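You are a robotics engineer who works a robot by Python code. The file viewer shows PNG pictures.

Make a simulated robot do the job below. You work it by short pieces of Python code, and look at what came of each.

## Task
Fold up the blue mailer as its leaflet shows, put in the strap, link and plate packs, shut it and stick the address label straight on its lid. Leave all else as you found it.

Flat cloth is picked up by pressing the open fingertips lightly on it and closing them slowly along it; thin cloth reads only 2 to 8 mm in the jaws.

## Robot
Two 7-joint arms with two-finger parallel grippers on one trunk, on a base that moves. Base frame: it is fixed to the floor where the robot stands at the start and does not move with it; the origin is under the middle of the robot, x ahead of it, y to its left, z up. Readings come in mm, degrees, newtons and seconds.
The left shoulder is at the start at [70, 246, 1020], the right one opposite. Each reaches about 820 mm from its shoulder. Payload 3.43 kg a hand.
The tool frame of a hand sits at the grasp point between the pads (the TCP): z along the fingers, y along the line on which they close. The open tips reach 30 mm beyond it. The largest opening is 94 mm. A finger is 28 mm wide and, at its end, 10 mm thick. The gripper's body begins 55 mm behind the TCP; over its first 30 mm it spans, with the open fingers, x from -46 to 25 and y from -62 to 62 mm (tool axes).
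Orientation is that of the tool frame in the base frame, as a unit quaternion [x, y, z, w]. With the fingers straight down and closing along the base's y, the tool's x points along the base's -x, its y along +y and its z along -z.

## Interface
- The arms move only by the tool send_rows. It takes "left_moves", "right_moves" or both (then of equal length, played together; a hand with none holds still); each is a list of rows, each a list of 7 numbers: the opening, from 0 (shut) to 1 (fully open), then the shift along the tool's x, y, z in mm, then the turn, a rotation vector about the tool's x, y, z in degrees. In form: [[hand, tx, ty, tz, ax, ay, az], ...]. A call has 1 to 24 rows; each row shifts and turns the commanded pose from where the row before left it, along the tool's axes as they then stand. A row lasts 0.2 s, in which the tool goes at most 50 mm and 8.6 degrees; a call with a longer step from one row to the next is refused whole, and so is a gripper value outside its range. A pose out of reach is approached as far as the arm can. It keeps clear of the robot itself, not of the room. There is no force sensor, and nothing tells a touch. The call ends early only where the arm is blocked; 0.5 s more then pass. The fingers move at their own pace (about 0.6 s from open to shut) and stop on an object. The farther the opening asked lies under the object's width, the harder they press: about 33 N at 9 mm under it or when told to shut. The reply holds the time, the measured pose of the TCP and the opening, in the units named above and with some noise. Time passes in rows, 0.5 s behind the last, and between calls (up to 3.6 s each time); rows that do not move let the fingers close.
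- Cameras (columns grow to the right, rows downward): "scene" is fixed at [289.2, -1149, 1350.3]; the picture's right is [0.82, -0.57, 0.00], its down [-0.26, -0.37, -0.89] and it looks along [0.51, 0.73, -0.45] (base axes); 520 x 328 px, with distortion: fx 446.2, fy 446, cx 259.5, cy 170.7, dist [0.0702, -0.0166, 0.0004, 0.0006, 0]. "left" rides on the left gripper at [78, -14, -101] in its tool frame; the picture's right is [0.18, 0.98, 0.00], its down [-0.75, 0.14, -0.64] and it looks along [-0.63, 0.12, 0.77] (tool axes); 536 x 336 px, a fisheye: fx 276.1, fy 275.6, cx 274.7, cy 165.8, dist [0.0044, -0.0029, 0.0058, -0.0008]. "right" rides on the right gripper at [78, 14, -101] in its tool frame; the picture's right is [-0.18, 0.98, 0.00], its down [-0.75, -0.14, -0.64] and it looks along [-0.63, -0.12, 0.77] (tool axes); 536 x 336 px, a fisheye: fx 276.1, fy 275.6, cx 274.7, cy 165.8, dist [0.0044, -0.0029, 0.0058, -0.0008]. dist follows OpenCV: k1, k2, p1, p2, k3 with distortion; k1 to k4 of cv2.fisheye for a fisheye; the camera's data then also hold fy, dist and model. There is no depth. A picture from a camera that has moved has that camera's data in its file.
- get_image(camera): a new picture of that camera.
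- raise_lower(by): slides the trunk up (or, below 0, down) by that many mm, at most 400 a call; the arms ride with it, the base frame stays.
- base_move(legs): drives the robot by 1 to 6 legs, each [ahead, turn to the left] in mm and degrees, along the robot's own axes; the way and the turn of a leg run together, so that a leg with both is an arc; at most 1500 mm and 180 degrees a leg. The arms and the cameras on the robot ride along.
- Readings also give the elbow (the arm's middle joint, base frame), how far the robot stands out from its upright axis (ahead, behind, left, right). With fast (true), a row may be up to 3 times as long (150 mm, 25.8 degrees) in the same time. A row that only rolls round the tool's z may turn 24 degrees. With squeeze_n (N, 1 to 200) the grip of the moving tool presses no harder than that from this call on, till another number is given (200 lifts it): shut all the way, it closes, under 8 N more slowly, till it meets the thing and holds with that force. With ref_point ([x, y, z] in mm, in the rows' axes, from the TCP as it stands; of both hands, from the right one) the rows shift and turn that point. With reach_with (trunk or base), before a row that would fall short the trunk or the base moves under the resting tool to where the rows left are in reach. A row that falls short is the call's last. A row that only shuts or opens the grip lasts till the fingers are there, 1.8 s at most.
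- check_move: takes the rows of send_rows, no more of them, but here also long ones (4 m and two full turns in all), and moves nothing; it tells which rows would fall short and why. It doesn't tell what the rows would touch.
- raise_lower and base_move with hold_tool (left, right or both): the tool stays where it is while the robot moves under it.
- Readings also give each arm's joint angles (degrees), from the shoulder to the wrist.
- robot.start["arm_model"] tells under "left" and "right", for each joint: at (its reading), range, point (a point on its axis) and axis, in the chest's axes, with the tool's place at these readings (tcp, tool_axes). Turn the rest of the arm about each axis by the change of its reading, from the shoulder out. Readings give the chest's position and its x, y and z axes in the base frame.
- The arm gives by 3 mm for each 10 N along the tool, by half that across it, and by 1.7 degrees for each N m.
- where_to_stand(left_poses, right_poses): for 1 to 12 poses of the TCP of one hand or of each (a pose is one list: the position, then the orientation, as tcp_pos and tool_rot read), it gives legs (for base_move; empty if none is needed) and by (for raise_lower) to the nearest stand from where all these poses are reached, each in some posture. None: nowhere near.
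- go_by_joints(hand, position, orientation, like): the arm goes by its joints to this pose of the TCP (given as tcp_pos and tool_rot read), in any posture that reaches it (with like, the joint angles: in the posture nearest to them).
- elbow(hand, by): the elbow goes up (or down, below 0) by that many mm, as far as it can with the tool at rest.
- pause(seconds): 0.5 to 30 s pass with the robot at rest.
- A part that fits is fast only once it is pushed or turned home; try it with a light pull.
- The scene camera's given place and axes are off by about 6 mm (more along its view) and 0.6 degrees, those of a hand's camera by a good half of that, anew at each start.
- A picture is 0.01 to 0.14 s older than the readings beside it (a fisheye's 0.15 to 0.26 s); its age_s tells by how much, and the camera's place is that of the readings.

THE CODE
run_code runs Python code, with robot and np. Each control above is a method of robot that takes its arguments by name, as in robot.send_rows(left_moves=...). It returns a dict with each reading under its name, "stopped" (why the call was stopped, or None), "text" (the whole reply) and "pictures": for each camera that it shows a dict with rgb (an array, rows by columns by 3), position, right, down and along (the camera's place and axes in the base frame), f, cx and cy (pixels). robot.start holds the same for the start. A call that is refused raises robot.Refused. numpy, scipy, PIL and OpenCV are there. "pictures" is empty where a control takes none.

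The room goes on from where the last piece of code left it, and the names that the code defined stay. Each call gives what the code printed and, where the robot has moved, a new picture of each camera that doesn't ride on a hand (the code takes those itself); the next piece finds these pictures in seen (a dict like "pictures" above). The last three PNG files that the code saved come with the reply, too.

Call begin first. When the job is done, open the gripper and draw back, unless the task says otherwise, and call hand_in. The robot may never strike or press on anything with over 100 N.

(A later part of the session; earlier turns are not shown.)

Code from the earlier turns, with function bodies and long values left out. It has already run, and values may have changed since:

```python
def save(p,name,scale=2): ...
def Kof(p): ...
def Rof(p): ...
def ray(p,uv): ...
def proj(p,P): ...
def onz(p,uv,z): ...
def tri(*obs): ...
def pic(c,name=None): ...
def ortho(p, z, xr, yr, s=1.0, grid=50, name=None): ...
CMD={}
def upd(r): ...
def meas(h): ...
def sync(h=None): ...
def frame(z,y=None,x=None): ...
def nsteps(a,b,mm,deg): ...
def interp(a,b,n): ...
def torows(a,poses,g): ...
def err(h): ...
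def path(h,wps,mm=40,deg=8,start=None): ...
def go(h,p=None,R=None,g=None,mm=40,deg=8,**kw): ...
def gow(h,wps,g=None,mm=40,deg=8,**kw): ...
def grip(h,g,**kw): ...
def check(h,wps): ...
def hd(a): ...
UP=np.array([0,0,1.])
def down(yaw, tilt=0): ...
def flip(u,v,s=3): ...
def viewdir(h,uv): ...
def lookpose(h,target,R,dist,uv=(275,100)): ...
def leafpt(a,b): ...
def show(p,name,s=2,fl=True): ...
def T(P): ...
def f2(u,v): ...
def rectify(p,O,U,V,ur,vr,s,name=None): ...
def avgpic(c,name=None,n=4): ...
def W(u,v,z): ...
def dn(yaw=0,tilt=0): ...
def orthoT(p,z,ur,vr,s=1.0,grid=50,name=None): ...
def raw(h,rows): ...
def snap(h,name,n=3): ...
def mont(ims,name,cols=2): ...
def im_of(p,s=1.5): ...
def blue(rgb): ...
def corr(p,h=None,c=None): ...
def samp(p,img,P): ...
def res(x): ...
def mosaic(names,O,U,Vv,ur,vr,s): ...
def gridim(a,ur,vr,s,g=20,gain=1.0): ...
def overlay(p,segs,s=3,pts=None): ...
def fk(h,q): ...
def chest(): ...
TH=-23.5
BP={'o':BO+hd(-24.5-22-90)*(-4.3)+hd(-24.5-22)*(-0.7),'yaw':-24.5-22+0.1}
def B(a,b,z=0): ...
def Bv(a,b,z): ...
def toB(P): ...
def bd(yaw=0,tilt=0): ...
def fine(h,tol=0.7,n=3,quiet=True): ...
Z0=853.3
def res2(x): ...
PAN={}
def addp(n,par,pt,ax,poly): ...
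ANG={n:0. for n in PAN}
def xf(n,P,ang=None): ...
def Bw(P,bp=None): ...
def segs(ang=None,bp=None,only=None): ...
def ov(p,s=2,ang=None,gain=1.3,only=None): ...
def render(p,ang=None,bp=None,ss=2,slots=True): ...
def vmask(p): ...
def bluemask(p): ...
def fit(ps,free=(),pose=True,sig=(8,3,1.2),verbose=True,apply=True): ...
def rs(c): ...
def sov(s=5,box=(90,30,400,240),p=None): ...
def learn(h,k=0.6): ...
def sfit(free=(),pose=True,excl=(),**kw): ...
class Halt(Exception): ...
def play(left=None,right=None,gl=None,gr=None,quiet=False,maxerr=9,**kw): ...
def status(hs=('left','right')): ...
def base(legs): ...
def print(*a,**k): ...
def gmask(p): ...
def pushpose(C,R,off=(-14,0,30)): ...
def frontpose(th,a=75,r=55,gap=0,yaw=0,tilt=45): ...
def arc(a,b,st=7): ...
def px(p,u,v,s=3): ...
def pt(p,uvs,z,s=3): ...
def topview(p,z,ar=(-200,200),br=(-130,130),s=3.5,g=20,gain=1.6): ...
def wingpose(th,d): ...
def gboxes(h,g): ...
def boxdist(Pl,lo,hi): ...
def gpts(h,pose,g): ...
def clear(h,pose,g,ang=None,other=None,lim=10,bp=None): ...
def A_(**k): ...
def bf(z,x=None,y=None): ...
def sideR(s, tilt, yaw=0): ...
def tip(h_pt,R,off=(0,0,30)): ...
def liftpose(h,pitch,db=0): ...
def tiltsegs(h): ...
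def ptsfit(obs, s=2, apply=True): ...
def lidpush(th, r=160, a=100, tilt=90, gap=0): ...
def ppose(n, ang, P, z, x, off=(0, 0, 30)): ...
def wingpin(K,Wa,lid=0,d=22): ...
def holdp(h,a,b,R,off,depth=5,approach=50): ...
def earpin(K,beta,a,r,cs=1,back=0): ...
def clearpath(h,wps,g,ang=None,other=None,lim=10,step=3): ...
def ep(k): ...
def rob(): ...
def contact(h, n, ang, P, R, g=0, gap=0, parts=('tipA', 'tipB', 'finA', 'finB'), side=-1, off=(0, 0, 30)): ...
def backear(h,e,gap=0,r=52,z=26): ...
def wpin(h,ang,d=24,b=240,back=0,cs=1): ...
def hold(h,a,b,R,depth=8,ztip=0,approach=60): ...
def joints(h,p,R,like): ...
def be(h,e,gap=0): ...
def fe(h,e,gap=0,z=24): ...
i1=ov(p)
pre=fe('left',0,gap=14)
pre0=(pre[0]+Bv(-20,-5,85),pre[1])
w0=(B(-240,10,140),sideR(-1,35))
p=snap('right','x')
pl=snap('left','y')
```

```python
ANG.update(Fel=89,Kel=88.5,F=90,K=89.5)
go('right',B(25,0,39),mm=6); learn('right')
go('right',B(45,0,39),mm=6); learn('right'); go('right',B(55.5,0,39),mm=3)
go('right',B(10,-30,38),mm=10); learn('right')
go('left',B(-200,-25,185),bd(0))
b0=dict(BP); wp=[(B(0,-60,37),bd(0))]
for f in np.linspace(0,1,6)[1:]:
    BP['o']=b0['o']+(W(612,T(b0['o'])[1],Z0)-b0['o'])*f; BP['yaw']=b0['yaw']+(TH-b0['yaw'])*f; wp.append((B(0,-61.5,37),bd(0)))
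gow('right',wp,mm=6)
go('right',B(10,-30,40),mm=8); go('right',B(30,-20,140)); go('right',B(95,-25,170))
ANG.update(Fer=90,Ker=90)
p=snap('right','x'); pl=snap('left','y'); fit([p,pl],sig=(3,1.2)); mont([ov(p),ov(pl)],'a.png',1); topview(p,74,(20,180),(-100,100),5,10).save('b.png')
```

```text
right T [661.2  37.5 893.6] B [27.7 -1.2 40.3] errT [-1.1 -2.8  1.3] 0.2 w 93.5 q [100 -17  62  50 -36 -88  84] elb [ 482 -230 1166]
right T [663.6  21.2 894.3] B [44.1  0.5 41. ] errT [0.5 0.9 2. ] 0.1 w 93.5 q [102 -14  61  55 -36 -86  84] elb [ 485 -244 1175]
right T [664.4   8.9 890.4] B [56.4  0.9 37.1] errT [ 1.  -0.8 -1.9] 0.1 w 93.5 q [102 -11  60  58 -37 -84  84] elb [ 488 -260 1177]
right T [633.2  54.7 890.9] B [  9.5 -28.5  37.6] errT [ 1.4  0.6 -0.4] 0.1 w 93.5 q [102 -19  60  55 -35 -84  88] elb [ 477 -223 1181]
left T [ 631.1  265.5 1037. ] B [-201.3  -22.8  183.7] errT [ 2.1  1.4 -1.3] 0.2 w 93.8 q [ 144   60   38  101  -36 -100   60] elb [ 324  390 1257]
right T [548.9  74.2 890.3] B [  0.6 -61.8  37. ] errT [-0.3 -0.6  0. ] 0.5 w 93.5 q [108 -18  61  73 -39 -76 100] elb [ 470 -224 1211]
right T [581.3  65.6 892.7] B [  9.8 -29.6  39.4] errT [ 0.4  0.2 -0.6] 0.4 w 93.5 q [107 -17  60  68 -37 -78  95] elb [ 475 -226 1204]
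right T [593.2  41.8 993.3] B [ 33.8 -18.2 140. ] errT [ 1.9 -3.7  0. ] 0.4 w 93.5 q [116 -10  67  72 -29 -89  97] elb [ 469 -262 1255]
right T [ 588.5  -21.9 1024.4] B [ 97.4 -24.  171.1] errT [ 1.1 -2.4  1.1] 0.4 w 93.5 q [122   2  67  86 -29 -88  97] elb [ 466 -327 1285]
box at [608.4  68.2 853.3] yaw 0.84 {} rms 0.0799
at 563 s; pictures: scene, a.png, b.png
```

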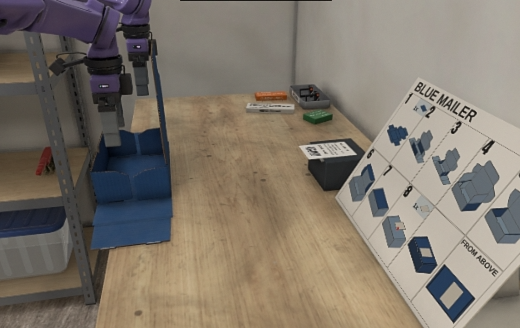

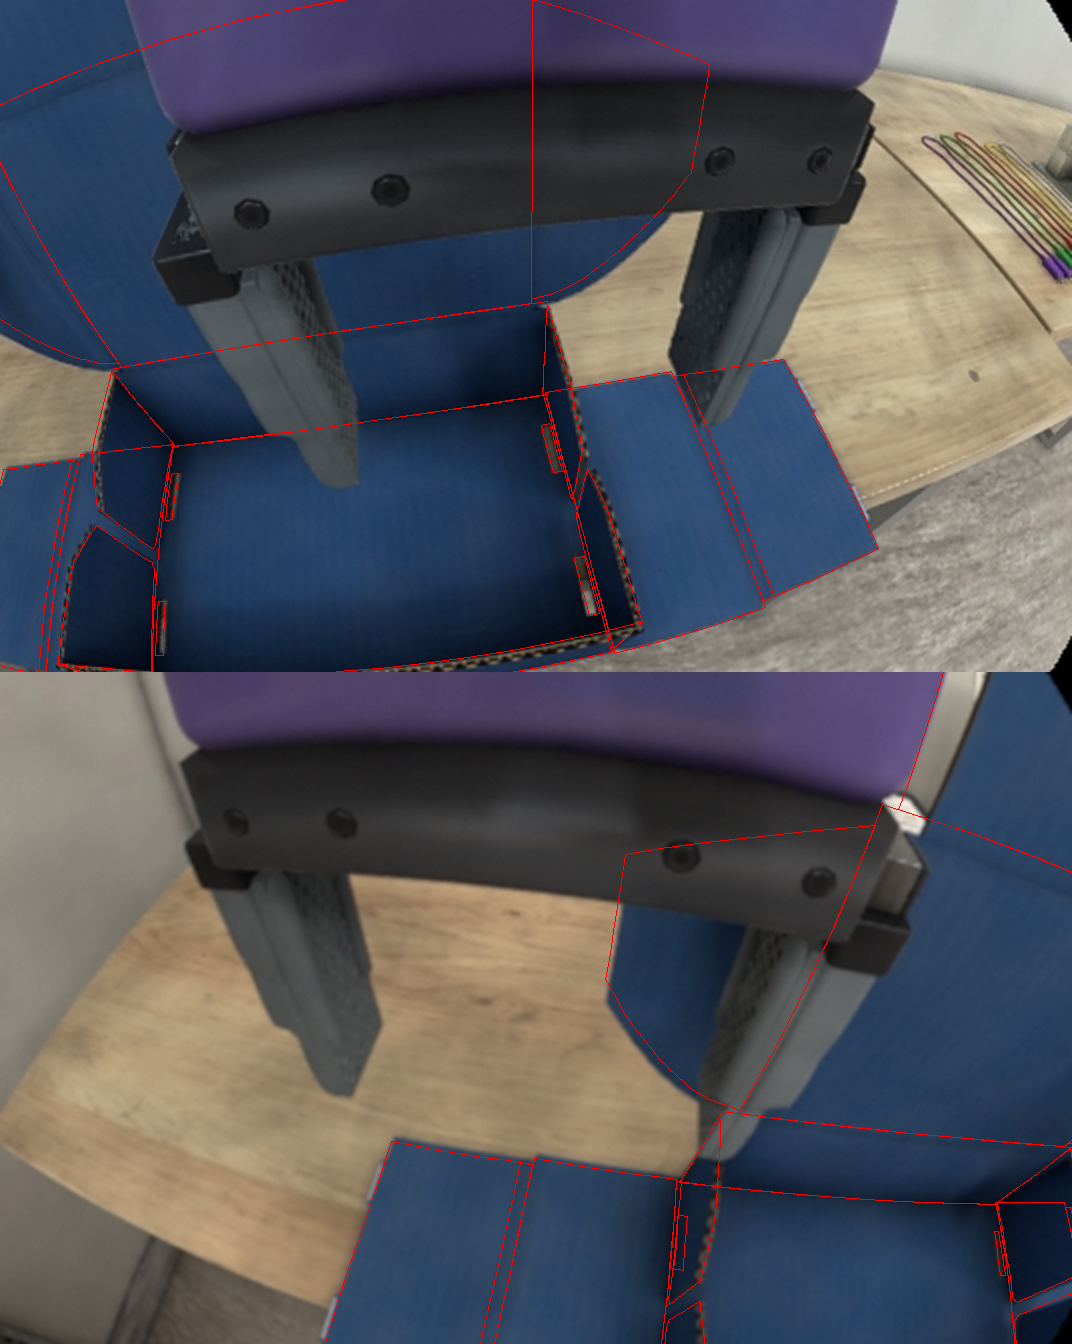

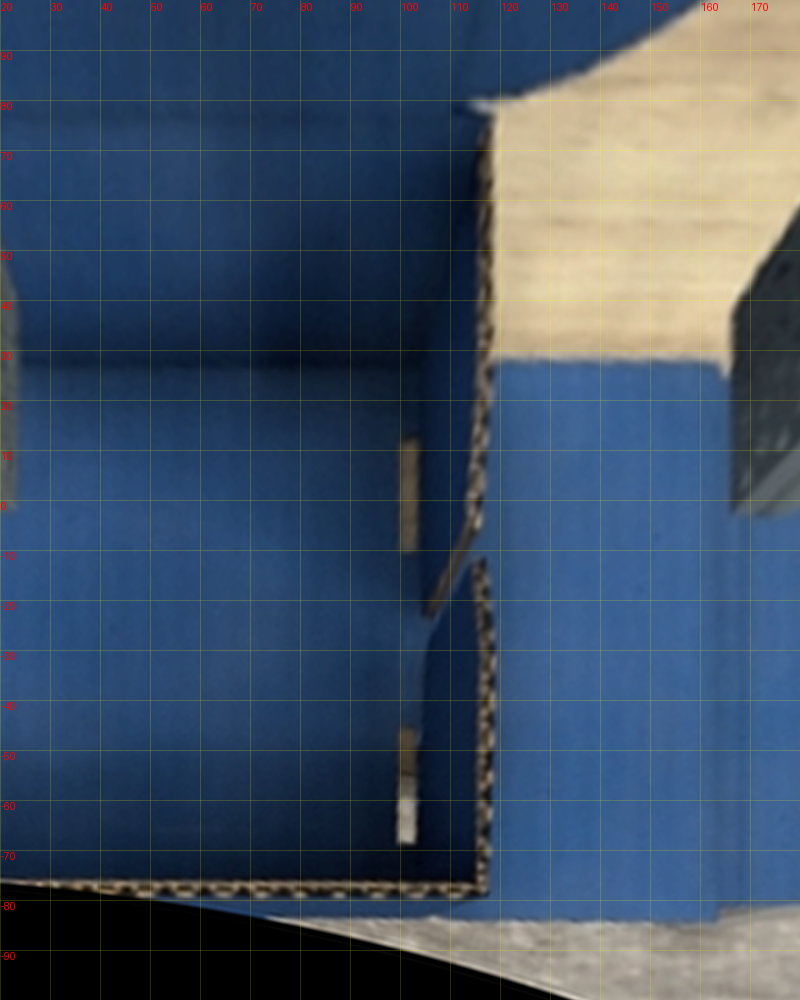

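```python
Rp=bd(0,50)
gow('right',[tip((60,45,195),Rp,(-14,0,30))],g=0); learn('right')
gow('right',[tip((60,83,195),Rp,(-14,0,30))],mm=5)
gow('right',[tip((60,40,195),Rp,(-14,0,30))],mm=12)
gow('right',[(B(200,-20,200),bd(30,25)),(B(310,70,160),bd(88,38))],g=1)
ANG.update(K=88.5,lid=-2)
p=snap('right','x'); ov(p,3).save('a.png')
a=np.array(rectify(corr(p),B(117,0,0),Bv(0,1,0),Bv(0,0,1),(-100,120),(-10,240),4)); gridim(a,(-100,120),(-10,240),4,10,1.6).save('b.png')
```

```text
right T [ 625.4    7.2 1054.5] B [ 61.5  15.  201.2] errT [ 2.1 -1.4 -2.4] 0.6 w 0.2 q [142  -9  58 103 -78 -66 130] elb [ 396 -272 1352]
right T [ 658.6    8.9 1056.9] B [ 60.8  48.3 203.6] errT [-2.7 -0.9  0. ] 0.3 w 0.2 q [138  -9  56  97 -78 -66 125] elb [ 411 -271 1338]
right T [ 617.7    8.7 1053.6] B [ 59.7   7.4 200.3] errT [-0.7  0.3 -3.3] 0.3 w 0.2 q [143  -9  59 104 -77 -67 131] elb [ 392 -269 1355]
right T [ 684.4 -239.  1013.2] B [309.4  66.1 159.9] errT [-3.9  0.5 -0.1] 0.4 w 94.2 q [102  52  77  94 -30 -74 -37] elb [ 409 -552 1178]
at 572 s; pictures: scene, a.png, b.png
```

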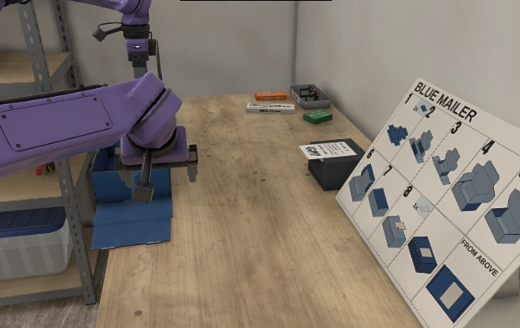

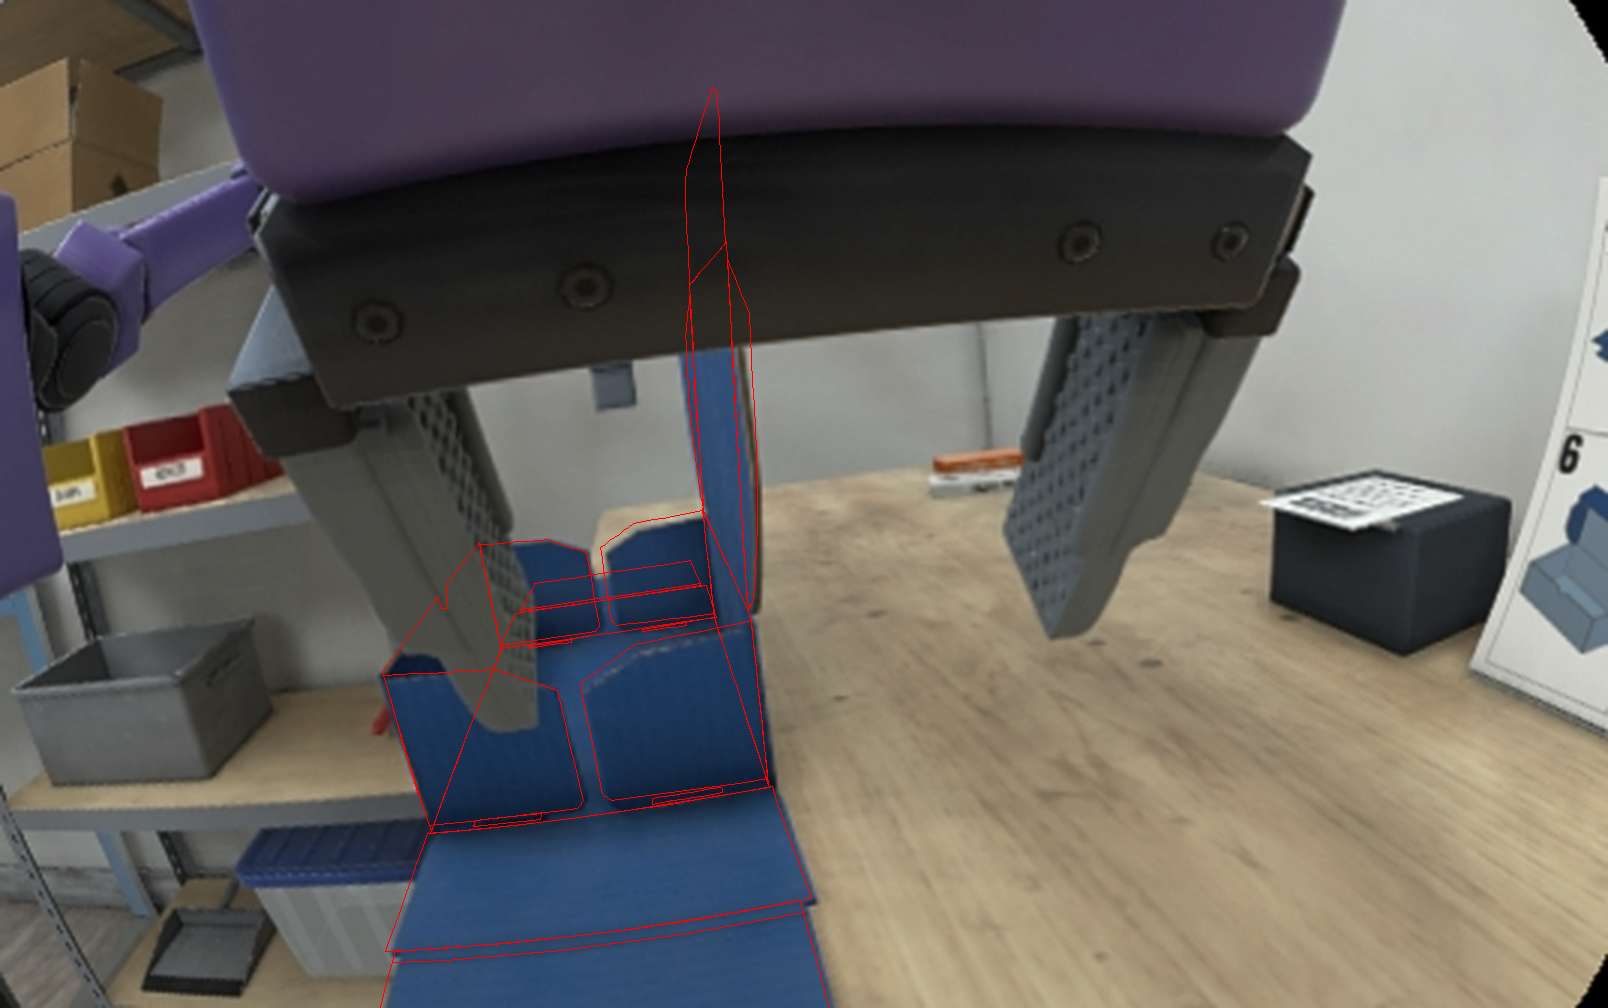

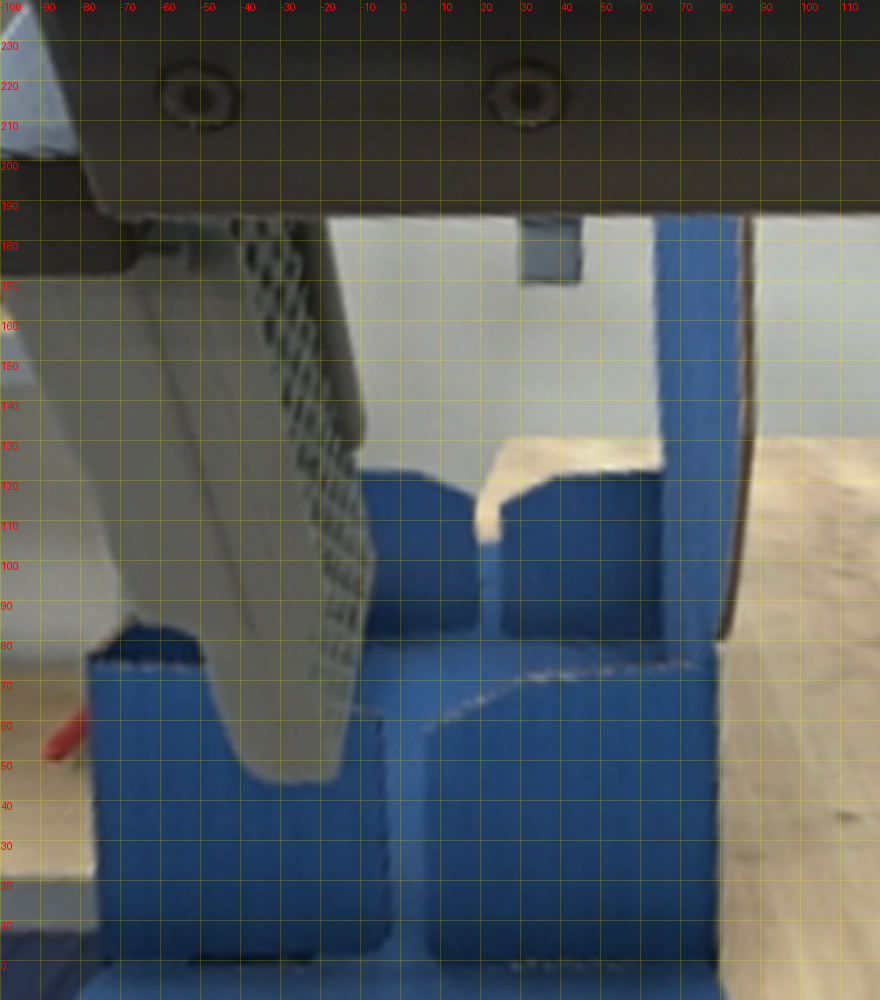

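```python
ANG.update(K=90,F=88.5,lid=-1.5,Wr=1)
go('right',B(300,0,190),bd(30,20),g=0); go('left',B(-120,-10,185))
base([[-80,0]])
def sidelift(h,th,R,r=64,b=-56,gap=0):
    s=1 if h=='right' else -1; n='S'+h[0]
    return contact(h,n,A_(**{n:th}),(s*(119.3+r),b),R,gap=gap)
opts={'t75':bd(0,75),'t65':bd(0,65),'up':bf((0,1,-0.2),x=(0,0,1)),'out':bf((0,1,-0.2),x=(1,0,0)),'in':bf((0,1,-0.2),x=(-1,0,0)),'t75y15':bd(15,75)}
for k,R in opts.items():
    pre=sidelift('right',0,R,gap=6); p1=(pre[0]+Bv(0,-45,0),R); p0=(p1[0]+Bv(0,0,90),R)
    print(k,clear('right',pre,0),'|',clear('right',sidelift('right',88,R),0,A_(Sr=88),((B(-25,12,30),bd(0)),1)),'|',check('right',[p0,p1,pre]+[sidelift('right',t,R) for t in arc(0,88,22)])['text'][:170])
```

```text
right T [ 616.2 -234.4 1045.9] B [302.6  -1.9 192.6] errT [-1.9 -2.7  2.6] 0.1 w 0.0 q [132  50  60 120 -56 -75  54] elb [ 375 -549 1266]
left T [ 596.8  187.6 1036.3] B [-119.7   -7.8  183. ] errT [ 2.2 -0.2 -2. ] 0.3 w 93.8 q [146  56  39 112 -35 -96  71] elb [ 325  382 1276]
None robot [ 60.4 -95.2] -0.6
t75 Sr-tipA:6 Pr-finB:9 | F-finA:3 Fer-finA:4 Sr-tipA:0 Pr-tipA:-0 Ir-tipA:4 | every row is in reach
t65 Sr-finA:6 Pr-finB:8 | F-finA:3 Fer-finA:3 Sr-tipA:0 Pr-tipA:-0 Ir-tipA:0 | every row is in reach
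up Sr-tipB:6 Pr-tipA:10 | F-finB:4 Fer-finB:5 Sr-tipB:0 Pr-tipB:0 Ir-tipB:5 | every row is in reach
out Sr-finB:6 Pr-finB:10 | F-tipA:6 Fer-tipB:5 Sr-tipB:0 Pr-tipB:3 Ir-finB:9 | every row is in reach
in Sr-finA:6 Pr-finA:10 | F-tipB:6 Fer-tipA:5 Sr-tipA:0 Pr-tipA:3 Ir-finA:9 | every row is in reach
t75y15 Sr-finB:6 Pr-finB:7 Ir-finB:8 | Fer-tipA:4 Sr-tipA:0 Pr-tipA:2 Ir-tipA:7 | every row is in reach
at 577 s; pictures: scene
```

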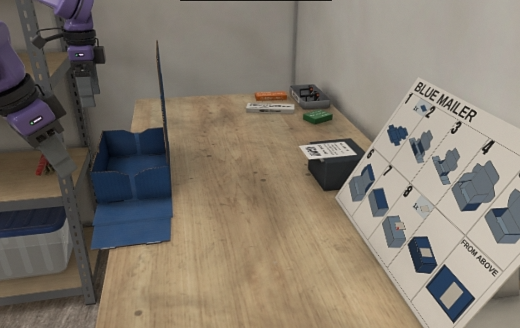

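```python
def sl(h,th,gap=0):
    s=1 if h=='right' else -1; t=np.radians(th)
    return sidelift(h,th,bd(s*5,82),r=58-14*np.sin(t)+10*np.cos(t),b=-50,gap=gap)
pre=sl('right',0,gap=7); p1=(pre[0]+Bv(0,-50,0),pre[1]); p0=(p1[0]+Bv(0,0,90),pre[1])
print(clear('right',pre,0,lim=20),check('right',[p0,p1,pre]+[sl('right',t) for t in arc(0,88,22)])['text'])
go('left',B(-25,0,150),bd(0)); pl=snap('left','y'); fit([pl],sig=(3,1.2),apply=False)
hold('left',-22,12,bd(0),8)
clearpath('right',[p0,p1,pre],0,other=(CMD['left'],1))
gow('right',[p0,p1],g=0); learn('right'); gow('right',[pre],mm=12); learn('right')
gow('right',[sl('right',t) for t in arc(0,45,5)],mm=10)
ANG['Sr']=45; p=snap('right','x'); pl=snap('left','y'); mont([ov(p),ov(pl)],'a.png',1)
```

```text
Sr-finB:7 Pr-tipB:8 Ir-finB:8 table-tipA:12 table-tipB:10 every row is in reach
left T [ 609.6   91.9 1002.5] B [-23.7   1.9 149.2] errT [ 2.  -1.3 -0.8] 0.5 w 93.8 q [126  31  47  88 -32 -86  67] elb [ 346  278 1278]
box at [609.5  67.3 853.3] yaw 0.23 {} rms 0.0665
left T [620.3  88.9 882.5] B [-20.4  12.5  29.2] errT [ 0.6 -1.6  7.2] 0.4 w 93.8 q [113  28  45  85 -44 -71  63] elb [ 379  265 1224]
  row 13 / 14 Sr-finB:7 Pr-tipB:8 Ir-finB:8
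right T [ 484.9 -129.4  826.6] B [ 193.5 -129.8  -26.7] errT [-0.1 -3.6 -2.8] 0.3 w 0.0 q [  76   16   46  115 -155 -128  173] elb [ 400 -402 1055]
right T [ 537.4 -125.7  829.4] B [191.4 -77.2 -23.9] errT [ 2.4 -1.5 -0. ] 0.3 w 0.0 q [  82   13   45  109 -155 -116  170] elb [ 410 -389 1081]
right T [ 538.6 -110.5  880.3] B [176.3 -75.5  27. ] errT [ 4.1  0.9 -0. ] 0.4 w 0.0 q [  87   15   50  115 -150 -118  166] elb [ 415 -394 1105]
at 591 s; pictures: scene, a.png
```

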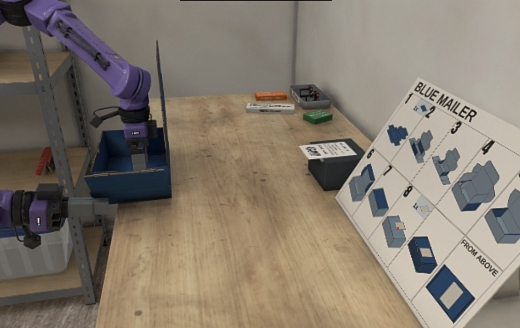

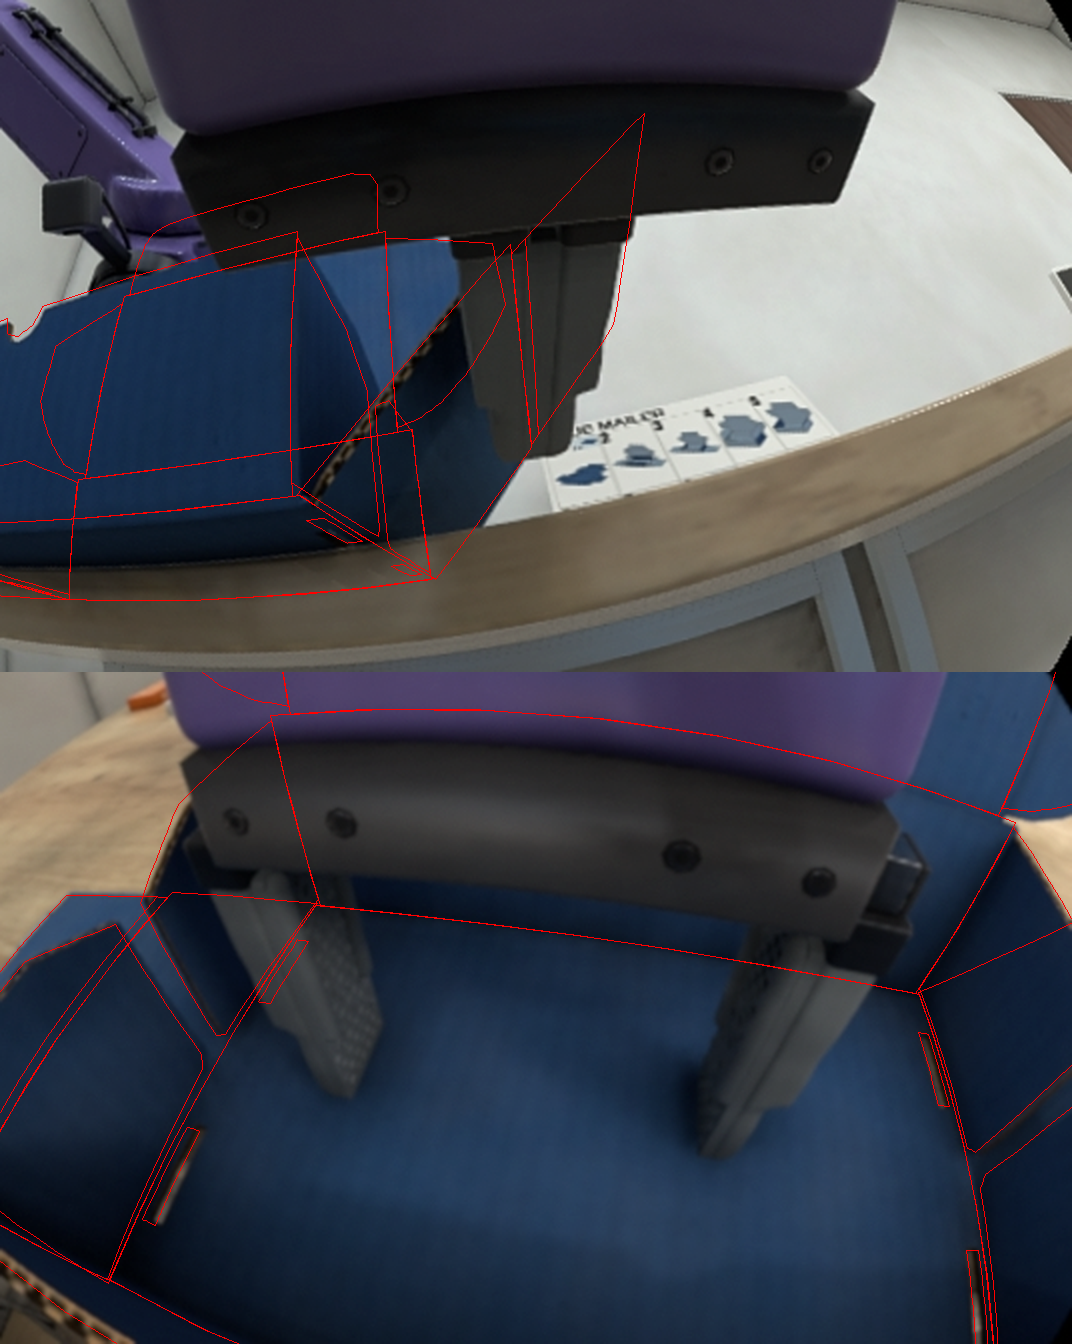

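```python
gow('right',[sl('right',t) for t in arc(50,88,5)],mm=10)
ANG['Sr']=88; p=snap('right','x'); i1=ov(p); sov(4,(50,30,250,260)).save('b.png')
gow('right',[sl('right',t) for t in arc(82,35,8)],mm=10)
ANG['Sr']=52; p=snap('right','x'); mont([i1,ov(p)],'a.png',1)
```

```text
right T [536.3 -71.  903. ] B [136.8 -76.5  49.7] errT [3.1 0.7 1.7] 0.6 w 0.0 q [  86   10   56  113 -145 -119  163] elb [ 416 -372 1105]
right T [ 535.1 -116.1  871.9] B [181.8 -79.1  18.6] errT [ 0.4  0.9 -0. ] 0.5 w 0.0 q [  86   15   49  115 -151 -118  167] elb [ 414 -397 1102]
at 595 s; pictures: scene, b.png, a.png
```

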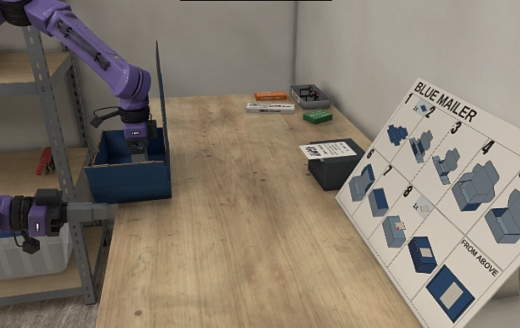

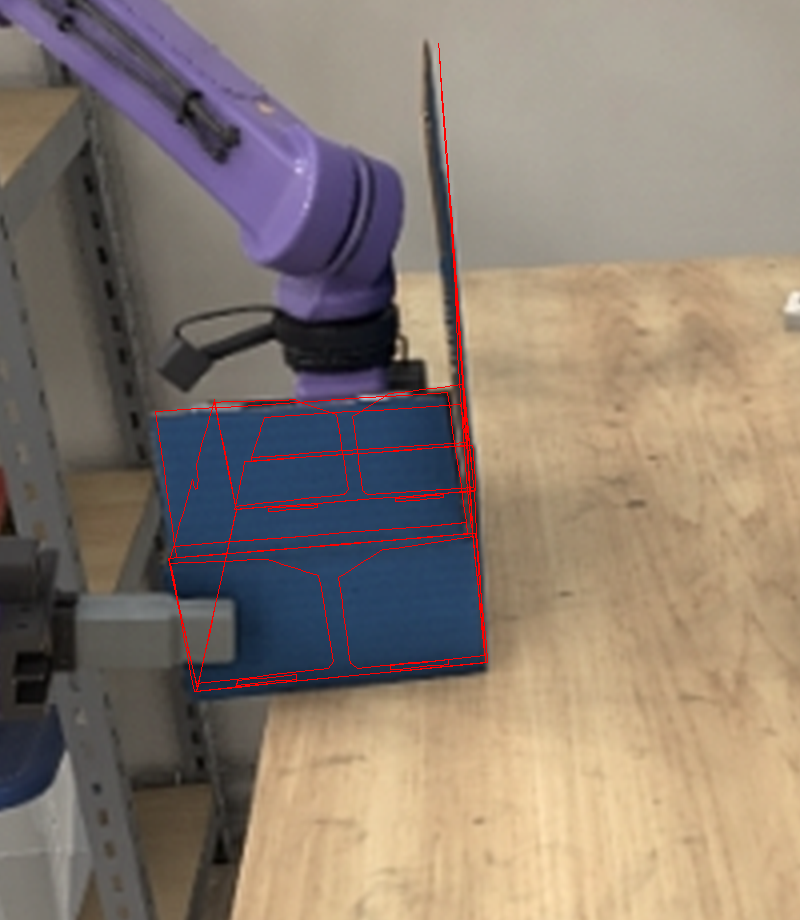

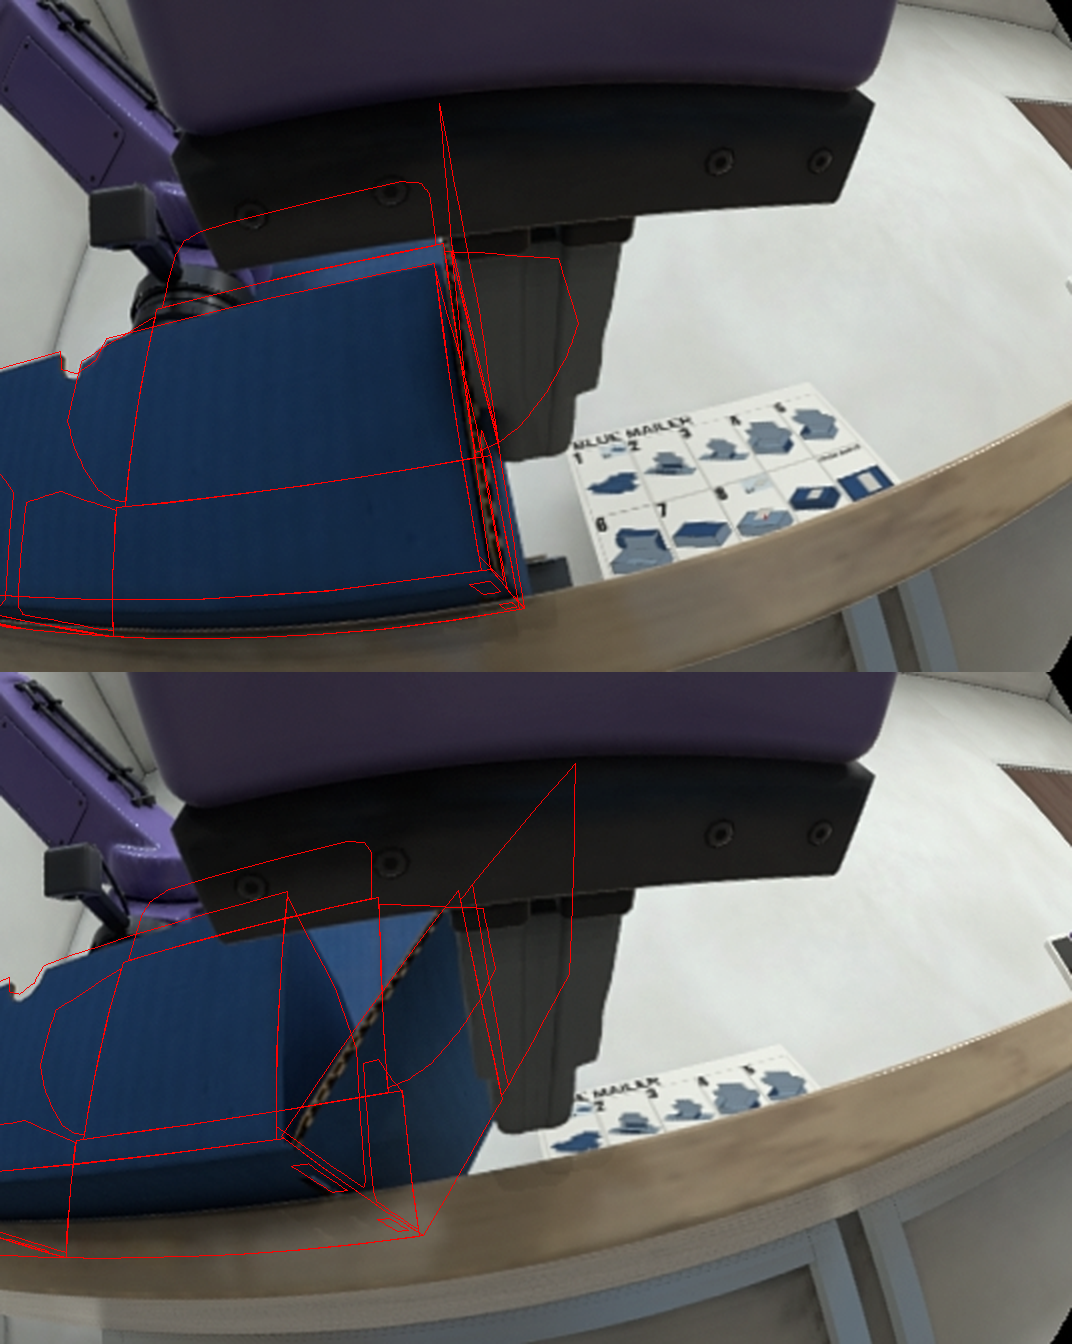

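```python
gow('right',[(CMD['right'][0]+Bv(15,-55,0),None)],mm=20)
gow('right',[(B(200,-140,120),bd(5,50)),(B(150,-90,200),bd(0,15))],g=1)
go('left',CMD['left'][0]+UP*35,mm=10); gow('left',[(B(-30,0,140),bd(0)),(B(-170,-60,170),bd(0,10))])
go('right',B(45,-10,160),bd(0)); p=snap('right','x'); fit([p],('Sr',),sig=(3,1.2)); ov(p).save('a.png')
hold('right',22,12,bd(0),8.5)
pre=sl('left',0,gap=7); p1=(pre[0]+Bv(0,-50,0),pre[1]); p0=(p1[0]+Bv(0,0,90),pre[1])
print(clear('left',pre,0,lim=20),check('left',[p0,p1,pre]+[sl('left',t) for t in arc(0,88,22)])['text'])
```

```text
right T [ 481.7 -130.3  873.2] B [ 194.3 -133.    19.9] errT [1.5 3.5 1.3] 0.4 w 0.0 q [  81   20   50  124 -150 -130  170] elb [ 404 -417 1074]
right T [ 524.7  -83.6 1054.5] B [149.  -88.5 201.2] errT [1.5 1.  1.2] 0.5 w 93.9 q [ 109   20   86  101  -53 -105  113] elb [ 397 -409 1233]
left T [617.9  91.8 909.2] B [-23.3  10.2  55.9] errT [-1.8  1.3 -1.1] 0.2 w 93.8 q [116  29  46  86 -42 -75  64] elb [ 372  273 1237]
left T [ 545.1  234.7 1021.1] B [-168.5  -58.   167.8] errT [ 2.1 -1.5 -2.2] 0.5 w 93.8 q [146  64  37 112 -51 -88  64] elb [ 223  401 1244]
right T [ 602.5   24.7 1011.8] B [ 43.3  -7.3 158.5] errT [ 2.6  1.8 -1.5] 0.5 w 93.9 q [  99  -15   87   42  -42 -114   93] elb [ 397 -240 1181]
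box at [611.2  67.1 853.3] yaw 1.24 {'Sr': np.float64(46.5)} rms 0.0691
Traceback (most recent call last):
  File "code108", line 6, in <module>
    hold('right',22,12,bd(0),8.5)
    ~~~~^^^^^^^^^^^^^^^^^^^^^^^^^
  File "code92", line 3, in hold
    go(h,B(a,b,ztip+30+approach),R,quiet=True); learn(h)
    ~~^^^^^^^^^^^^^^^^^^^^^^^^^^^^^^^^^^^^^^^^
  File "code4", line 58, in go
    return play(**{h:path(h,[(p,R)],mm,deg),'g'+h[0]:g},**kw)
  File "code38", line 17, in play
    if not t.startswith('every'): raise Halt(t)
                                  ^^^^^^^^^^^^^
Halt: right hand would fall short: row 2 (row 2: joint 2 at its end (1 is at the shoulder); short by 23.0 mm and 0.0 degrees; no clear posture reaches the last pose from here; it does with the base 100.0 mm ahead and 0.0 to the left; it does with the tool turned by [6.0, -14.0, 0.0] degrees about the base axes; with reach_with the robot looks for a place from which the rows are in reach)
at 605 s; pictures: scene, a.png
```

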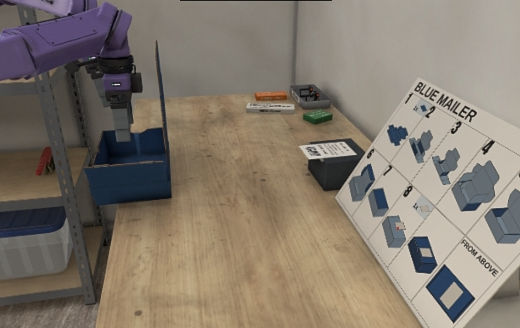

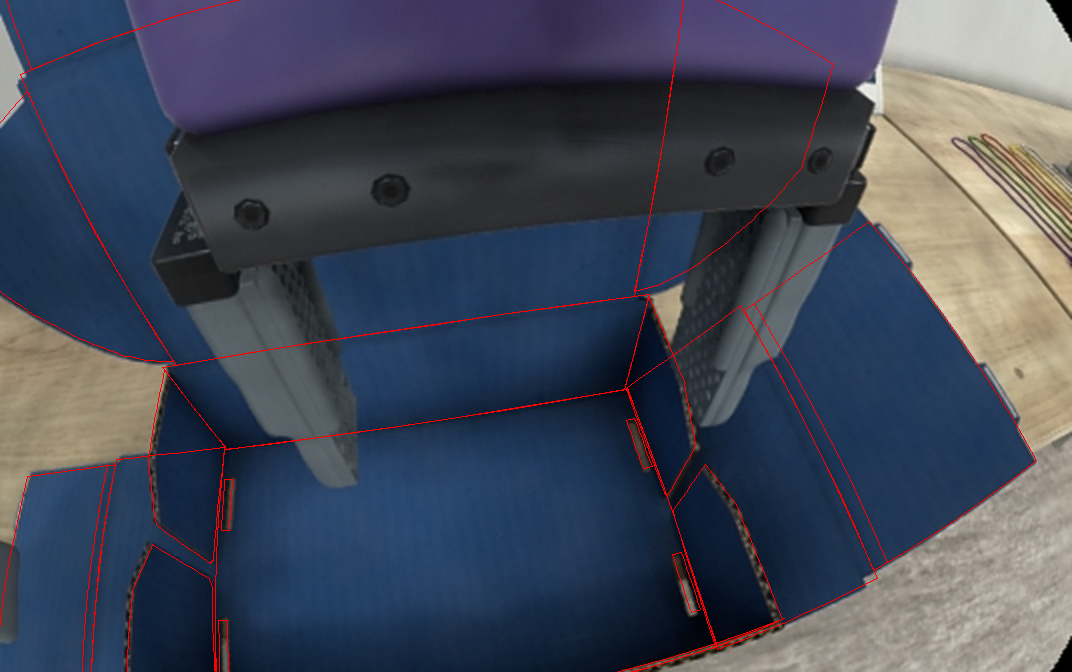

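```python
import inspect
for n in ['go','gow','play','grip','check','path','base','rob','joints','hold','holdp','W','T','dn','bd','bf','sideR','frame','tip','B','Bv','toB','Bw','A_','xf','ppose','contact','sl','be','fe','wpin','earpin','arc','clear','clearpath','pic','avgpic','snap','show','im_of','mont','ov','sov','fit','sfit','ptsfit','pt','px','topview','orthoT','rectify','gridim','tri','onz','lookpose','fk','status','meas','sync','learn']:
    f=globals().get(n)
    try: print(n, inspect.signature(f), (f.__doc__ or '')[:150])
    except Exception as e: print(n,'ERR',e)
print(BP, ANG)
print(PAN)
status()
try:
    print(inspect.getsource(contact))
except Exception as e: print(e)
```

```text
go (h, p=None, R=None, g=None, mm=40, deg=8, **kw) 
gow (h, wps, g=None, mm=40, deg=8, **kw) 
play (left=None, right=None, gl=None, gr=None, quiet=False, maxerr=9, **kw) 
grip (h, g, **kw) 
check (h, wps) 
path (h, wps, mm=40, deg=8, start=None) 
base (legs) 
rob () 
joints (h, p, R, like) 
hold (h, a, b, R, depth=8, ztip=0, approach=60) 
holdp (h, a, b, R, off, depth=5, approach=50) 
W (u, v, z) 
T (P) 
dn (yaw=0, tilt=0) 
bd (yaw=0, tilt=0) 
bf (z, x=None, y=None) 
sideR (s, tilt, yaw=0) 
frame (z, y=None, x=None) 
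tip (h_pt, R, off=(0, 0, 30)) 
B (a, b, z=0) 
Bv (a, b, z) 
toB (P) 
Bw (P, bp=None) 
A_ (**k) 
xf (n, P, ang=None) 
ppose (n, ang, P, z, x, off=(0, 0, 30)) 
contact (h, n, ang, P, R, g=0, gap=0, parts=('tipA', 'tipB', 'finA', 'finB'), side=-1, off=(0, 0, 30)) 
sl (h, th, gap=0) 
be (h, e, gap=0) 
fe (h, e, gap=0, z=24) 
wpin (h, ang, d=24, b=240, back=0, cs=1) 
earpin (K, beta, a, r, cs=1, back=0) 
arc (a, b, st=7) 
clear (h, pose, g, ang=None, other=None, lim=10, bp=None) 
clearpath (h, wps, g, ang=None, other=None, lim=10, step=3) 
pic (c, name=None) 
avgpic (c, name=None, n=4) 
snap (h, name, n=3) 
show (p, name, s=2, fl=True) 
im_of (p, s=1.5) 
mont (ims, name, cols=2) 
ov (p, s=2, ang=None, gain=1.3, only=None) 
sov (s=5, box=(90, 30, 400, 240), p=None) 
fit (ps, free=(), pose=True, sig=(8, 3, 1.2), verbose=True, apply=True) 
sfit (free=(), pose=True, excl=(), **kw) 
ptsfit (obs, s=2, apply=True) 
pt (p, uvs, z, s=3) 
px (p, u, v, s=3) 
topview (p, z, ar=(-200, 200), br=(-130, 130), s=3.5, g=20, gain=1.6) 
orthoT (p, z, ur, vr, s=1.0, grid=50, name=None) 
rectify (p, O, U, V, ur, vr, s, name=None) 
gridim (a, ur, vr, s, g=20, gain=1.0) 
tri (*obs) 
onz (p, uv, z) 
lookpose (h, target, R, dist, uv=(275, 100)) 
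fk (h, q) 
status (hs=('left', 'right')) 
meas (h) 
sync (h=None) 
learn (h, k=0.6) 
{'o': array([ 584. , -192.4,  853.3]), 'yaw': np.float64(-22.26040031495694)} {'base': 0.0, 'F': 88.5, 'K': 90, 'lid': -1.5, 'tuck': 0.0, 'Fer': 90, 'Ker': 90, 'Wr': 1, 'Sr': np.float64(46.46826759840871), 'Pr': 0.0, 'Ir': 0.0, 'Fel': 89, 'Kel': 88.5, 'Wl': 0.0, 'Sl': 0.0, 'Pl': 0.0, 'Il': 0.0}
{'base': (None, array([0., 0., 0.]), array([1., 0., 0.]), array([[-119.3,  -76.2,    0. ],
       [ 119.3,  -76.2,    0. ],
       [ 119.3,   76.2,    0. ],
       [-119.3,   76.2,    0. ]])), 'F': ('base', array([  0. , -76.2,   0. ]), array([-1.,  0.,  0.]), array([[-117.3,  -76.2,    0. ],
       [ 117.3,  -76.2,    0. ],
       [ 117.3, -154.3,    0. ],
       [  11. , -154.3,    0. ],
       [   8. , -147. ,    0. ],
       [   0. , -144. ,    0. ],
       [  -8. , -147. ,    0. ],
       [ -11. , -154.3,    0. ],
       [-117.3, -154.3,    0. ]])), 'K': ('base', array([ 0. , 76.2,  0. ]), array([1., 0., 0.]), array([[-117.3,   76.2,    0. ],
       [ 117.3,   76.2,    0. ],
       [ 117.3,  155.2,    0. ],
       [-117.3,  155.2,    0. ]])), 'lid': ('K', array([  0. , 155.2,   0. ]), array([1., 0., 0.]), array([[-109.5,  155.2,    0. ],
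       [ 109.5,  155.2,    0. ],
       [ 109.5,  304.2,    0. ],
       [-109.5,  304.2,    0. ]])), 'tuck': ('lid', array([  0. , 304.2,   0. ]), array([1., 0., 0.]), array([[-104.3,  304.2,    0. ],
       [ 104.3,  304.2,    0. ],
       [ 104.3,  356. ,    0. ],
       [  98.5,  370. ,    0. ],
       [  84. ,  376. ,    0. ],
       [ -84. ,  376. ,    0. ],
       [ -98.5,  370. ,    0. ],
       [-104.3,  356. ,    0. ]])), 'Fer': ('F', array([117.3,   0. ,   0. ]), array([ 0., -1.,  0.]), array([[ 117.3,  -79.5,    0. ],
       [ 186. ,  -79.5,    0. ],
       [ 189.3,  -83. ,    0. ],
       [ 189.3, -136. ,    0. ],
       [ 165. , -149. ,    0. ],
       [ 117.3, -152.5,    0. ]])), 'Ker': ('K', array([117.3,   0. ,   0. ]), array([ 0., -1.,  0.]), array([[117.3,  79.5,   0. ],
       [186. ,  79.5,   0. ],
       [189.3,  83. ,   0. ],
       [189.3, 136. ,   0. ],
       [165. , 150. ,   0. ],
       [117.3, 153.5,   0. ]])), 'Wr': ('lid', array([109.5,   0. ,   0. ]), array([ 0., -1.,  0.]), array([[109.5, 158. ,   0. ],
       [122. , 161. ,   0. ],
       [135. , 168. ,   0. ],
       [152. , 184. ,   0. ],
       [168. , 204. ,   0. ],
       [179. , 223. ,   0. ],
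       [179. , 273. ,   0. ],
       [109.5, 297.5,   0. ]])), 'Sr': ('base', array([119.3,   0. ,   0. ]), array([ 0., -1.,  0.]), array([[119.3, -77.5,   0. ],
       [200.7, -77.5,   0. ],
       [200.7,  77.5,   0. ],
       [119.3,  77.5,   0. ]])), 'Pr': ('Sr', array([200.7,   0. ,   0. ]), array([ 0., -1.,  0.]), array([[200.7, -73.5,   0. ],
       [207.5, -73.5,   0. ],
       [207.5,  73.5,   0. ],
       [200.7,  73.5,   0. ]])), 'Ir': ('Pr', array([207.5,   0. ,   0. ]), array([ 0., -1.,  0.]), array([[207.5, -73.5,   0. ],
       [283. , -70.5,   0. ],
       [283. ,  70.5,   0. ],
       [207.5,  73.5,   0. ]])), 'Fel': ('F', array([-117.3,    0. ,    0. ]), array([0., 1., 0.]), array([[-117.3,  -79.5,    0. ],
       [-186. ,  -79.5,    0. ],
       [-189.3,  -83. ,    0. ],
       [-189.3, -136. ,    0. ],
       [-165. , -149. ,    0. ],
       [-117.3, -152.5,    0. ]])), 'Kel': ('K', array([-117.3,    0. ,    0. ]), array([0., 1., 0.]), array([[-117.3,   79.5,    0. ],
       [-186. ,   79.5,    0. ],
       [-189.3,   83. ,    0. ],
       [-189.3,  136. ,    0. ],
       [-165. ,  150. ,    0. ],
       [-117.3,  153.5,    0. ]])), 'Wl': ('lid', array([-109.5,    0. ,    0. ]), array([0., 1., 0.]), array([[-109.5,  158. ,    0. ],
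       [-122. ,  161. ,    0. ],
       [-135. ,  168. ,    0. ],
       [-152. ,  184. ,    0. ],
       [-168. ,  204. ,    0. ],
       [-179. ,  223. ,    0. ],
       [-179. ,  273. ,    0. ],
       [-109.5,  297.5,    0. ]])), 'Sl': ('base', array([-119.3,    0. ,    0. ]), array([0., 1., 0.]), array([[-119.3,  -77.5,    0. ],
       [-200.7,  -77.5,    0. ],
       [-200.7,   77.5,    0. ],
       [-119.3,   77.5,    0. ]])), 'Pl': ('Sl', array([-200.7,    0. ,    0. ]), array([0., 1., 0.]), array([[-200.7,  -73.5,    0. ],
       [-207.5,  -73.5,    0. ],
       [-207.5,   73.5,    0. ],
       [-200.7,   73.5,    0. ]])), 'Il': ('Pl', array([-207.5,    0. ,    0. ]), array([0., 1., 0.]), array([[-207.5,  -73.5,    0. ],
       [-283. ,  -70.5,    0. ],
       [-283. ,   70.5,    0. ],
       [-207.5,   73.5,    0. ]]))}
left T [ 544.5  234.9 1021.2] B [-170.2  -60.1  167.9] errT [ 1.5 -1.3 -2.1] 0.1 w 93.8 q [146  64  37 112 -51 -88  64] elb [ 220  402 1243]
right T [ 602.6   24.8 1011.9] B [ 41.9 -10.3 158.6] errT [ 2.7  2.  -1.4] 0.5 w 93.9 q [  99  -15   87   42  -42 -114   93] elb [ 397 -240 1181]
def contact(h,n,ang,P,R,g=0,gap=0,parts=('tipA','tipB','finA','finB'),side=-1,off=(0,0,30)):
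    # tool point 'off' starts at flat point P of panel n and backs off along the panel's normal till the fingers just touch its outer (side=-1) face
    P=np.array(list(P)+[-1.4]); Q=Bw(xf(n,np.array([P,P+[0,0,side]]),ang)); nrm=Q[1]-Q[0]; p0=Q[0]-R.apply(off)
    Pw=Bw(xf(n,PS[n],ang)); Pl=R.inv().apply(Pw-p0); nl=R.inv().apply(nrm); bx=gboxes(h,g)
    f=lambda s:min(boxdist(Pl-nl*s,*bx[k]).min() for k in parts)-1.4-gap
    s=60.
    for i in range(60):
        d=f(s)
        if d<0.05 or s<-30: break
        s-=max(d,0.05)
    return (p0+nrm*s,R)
at 605 s; pictures: none, as the robot has not moved
```

```python
base([[90,0]]); status()
print(check('right',[(B(22,12,90),bd(0)),(B(22,12,22),bd(0))])['text'])
pre=sl('left',0,gap=7); p1=(pre[0]+Bv(0,-50,0),pre[1]); p0=(p1[0]+Bv(0,0,90),pre[1])
print(toB(p0[0]),toB(p1[0]),toB(pre[0]))
print(check('left',[(B(-230,-100,168),None),p0,p1,pre]+[sl('left',t) for t in arc(0,88,15)])['text'])
clearpath('left',[(B(-230,-100,168),None),p0,p1,pre],0,other=((B(22,12,22),bd(0)),1))
p=sfit(apply=False); sov(5,p=p).save('s.png')
```

```text
None robot [149.6 -96.7] -0.8
left T [ 633.8  234.9 1022.4] B [-166.7   29.1  169.1] errT [0. 0. 0.] 0.0 w 93.8 q [146  64  37 112 -51 -88  64] elb [ 311  405 1247]
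right T [ 689.9   26.1 1013.9] B [ 44.   77.  160.6] errT [0. 0. 0.] 0.0 w 93.9 q [  99  -15   87   42  -42 -114   93] elb [ 486 -238 1180]
every row is in reach
[-189.9 -129.6   66.1] [-189.9 -129.6  -23.9] [-189.9  -79.6  -23.9]
left hand would fall short: row 2, 3, 4, 5, 6, 7, 8, 9, 10, 11 (row 2: joint 4 at its end (1 is at the shoulder); short by 95.0 mm and 60.0 degrees; another posture of the arm reaches the last pose; with reach_with the robot looks for a place from which the rows are in reach)
  row 18 / 19 Sl-finA:7 Pl-tipA:8 Il-finA:8
box at [616.1  83.  853.3] yaw 0.44 {} rms 0.0885
at 611 s; pictures: scene, s.png
```

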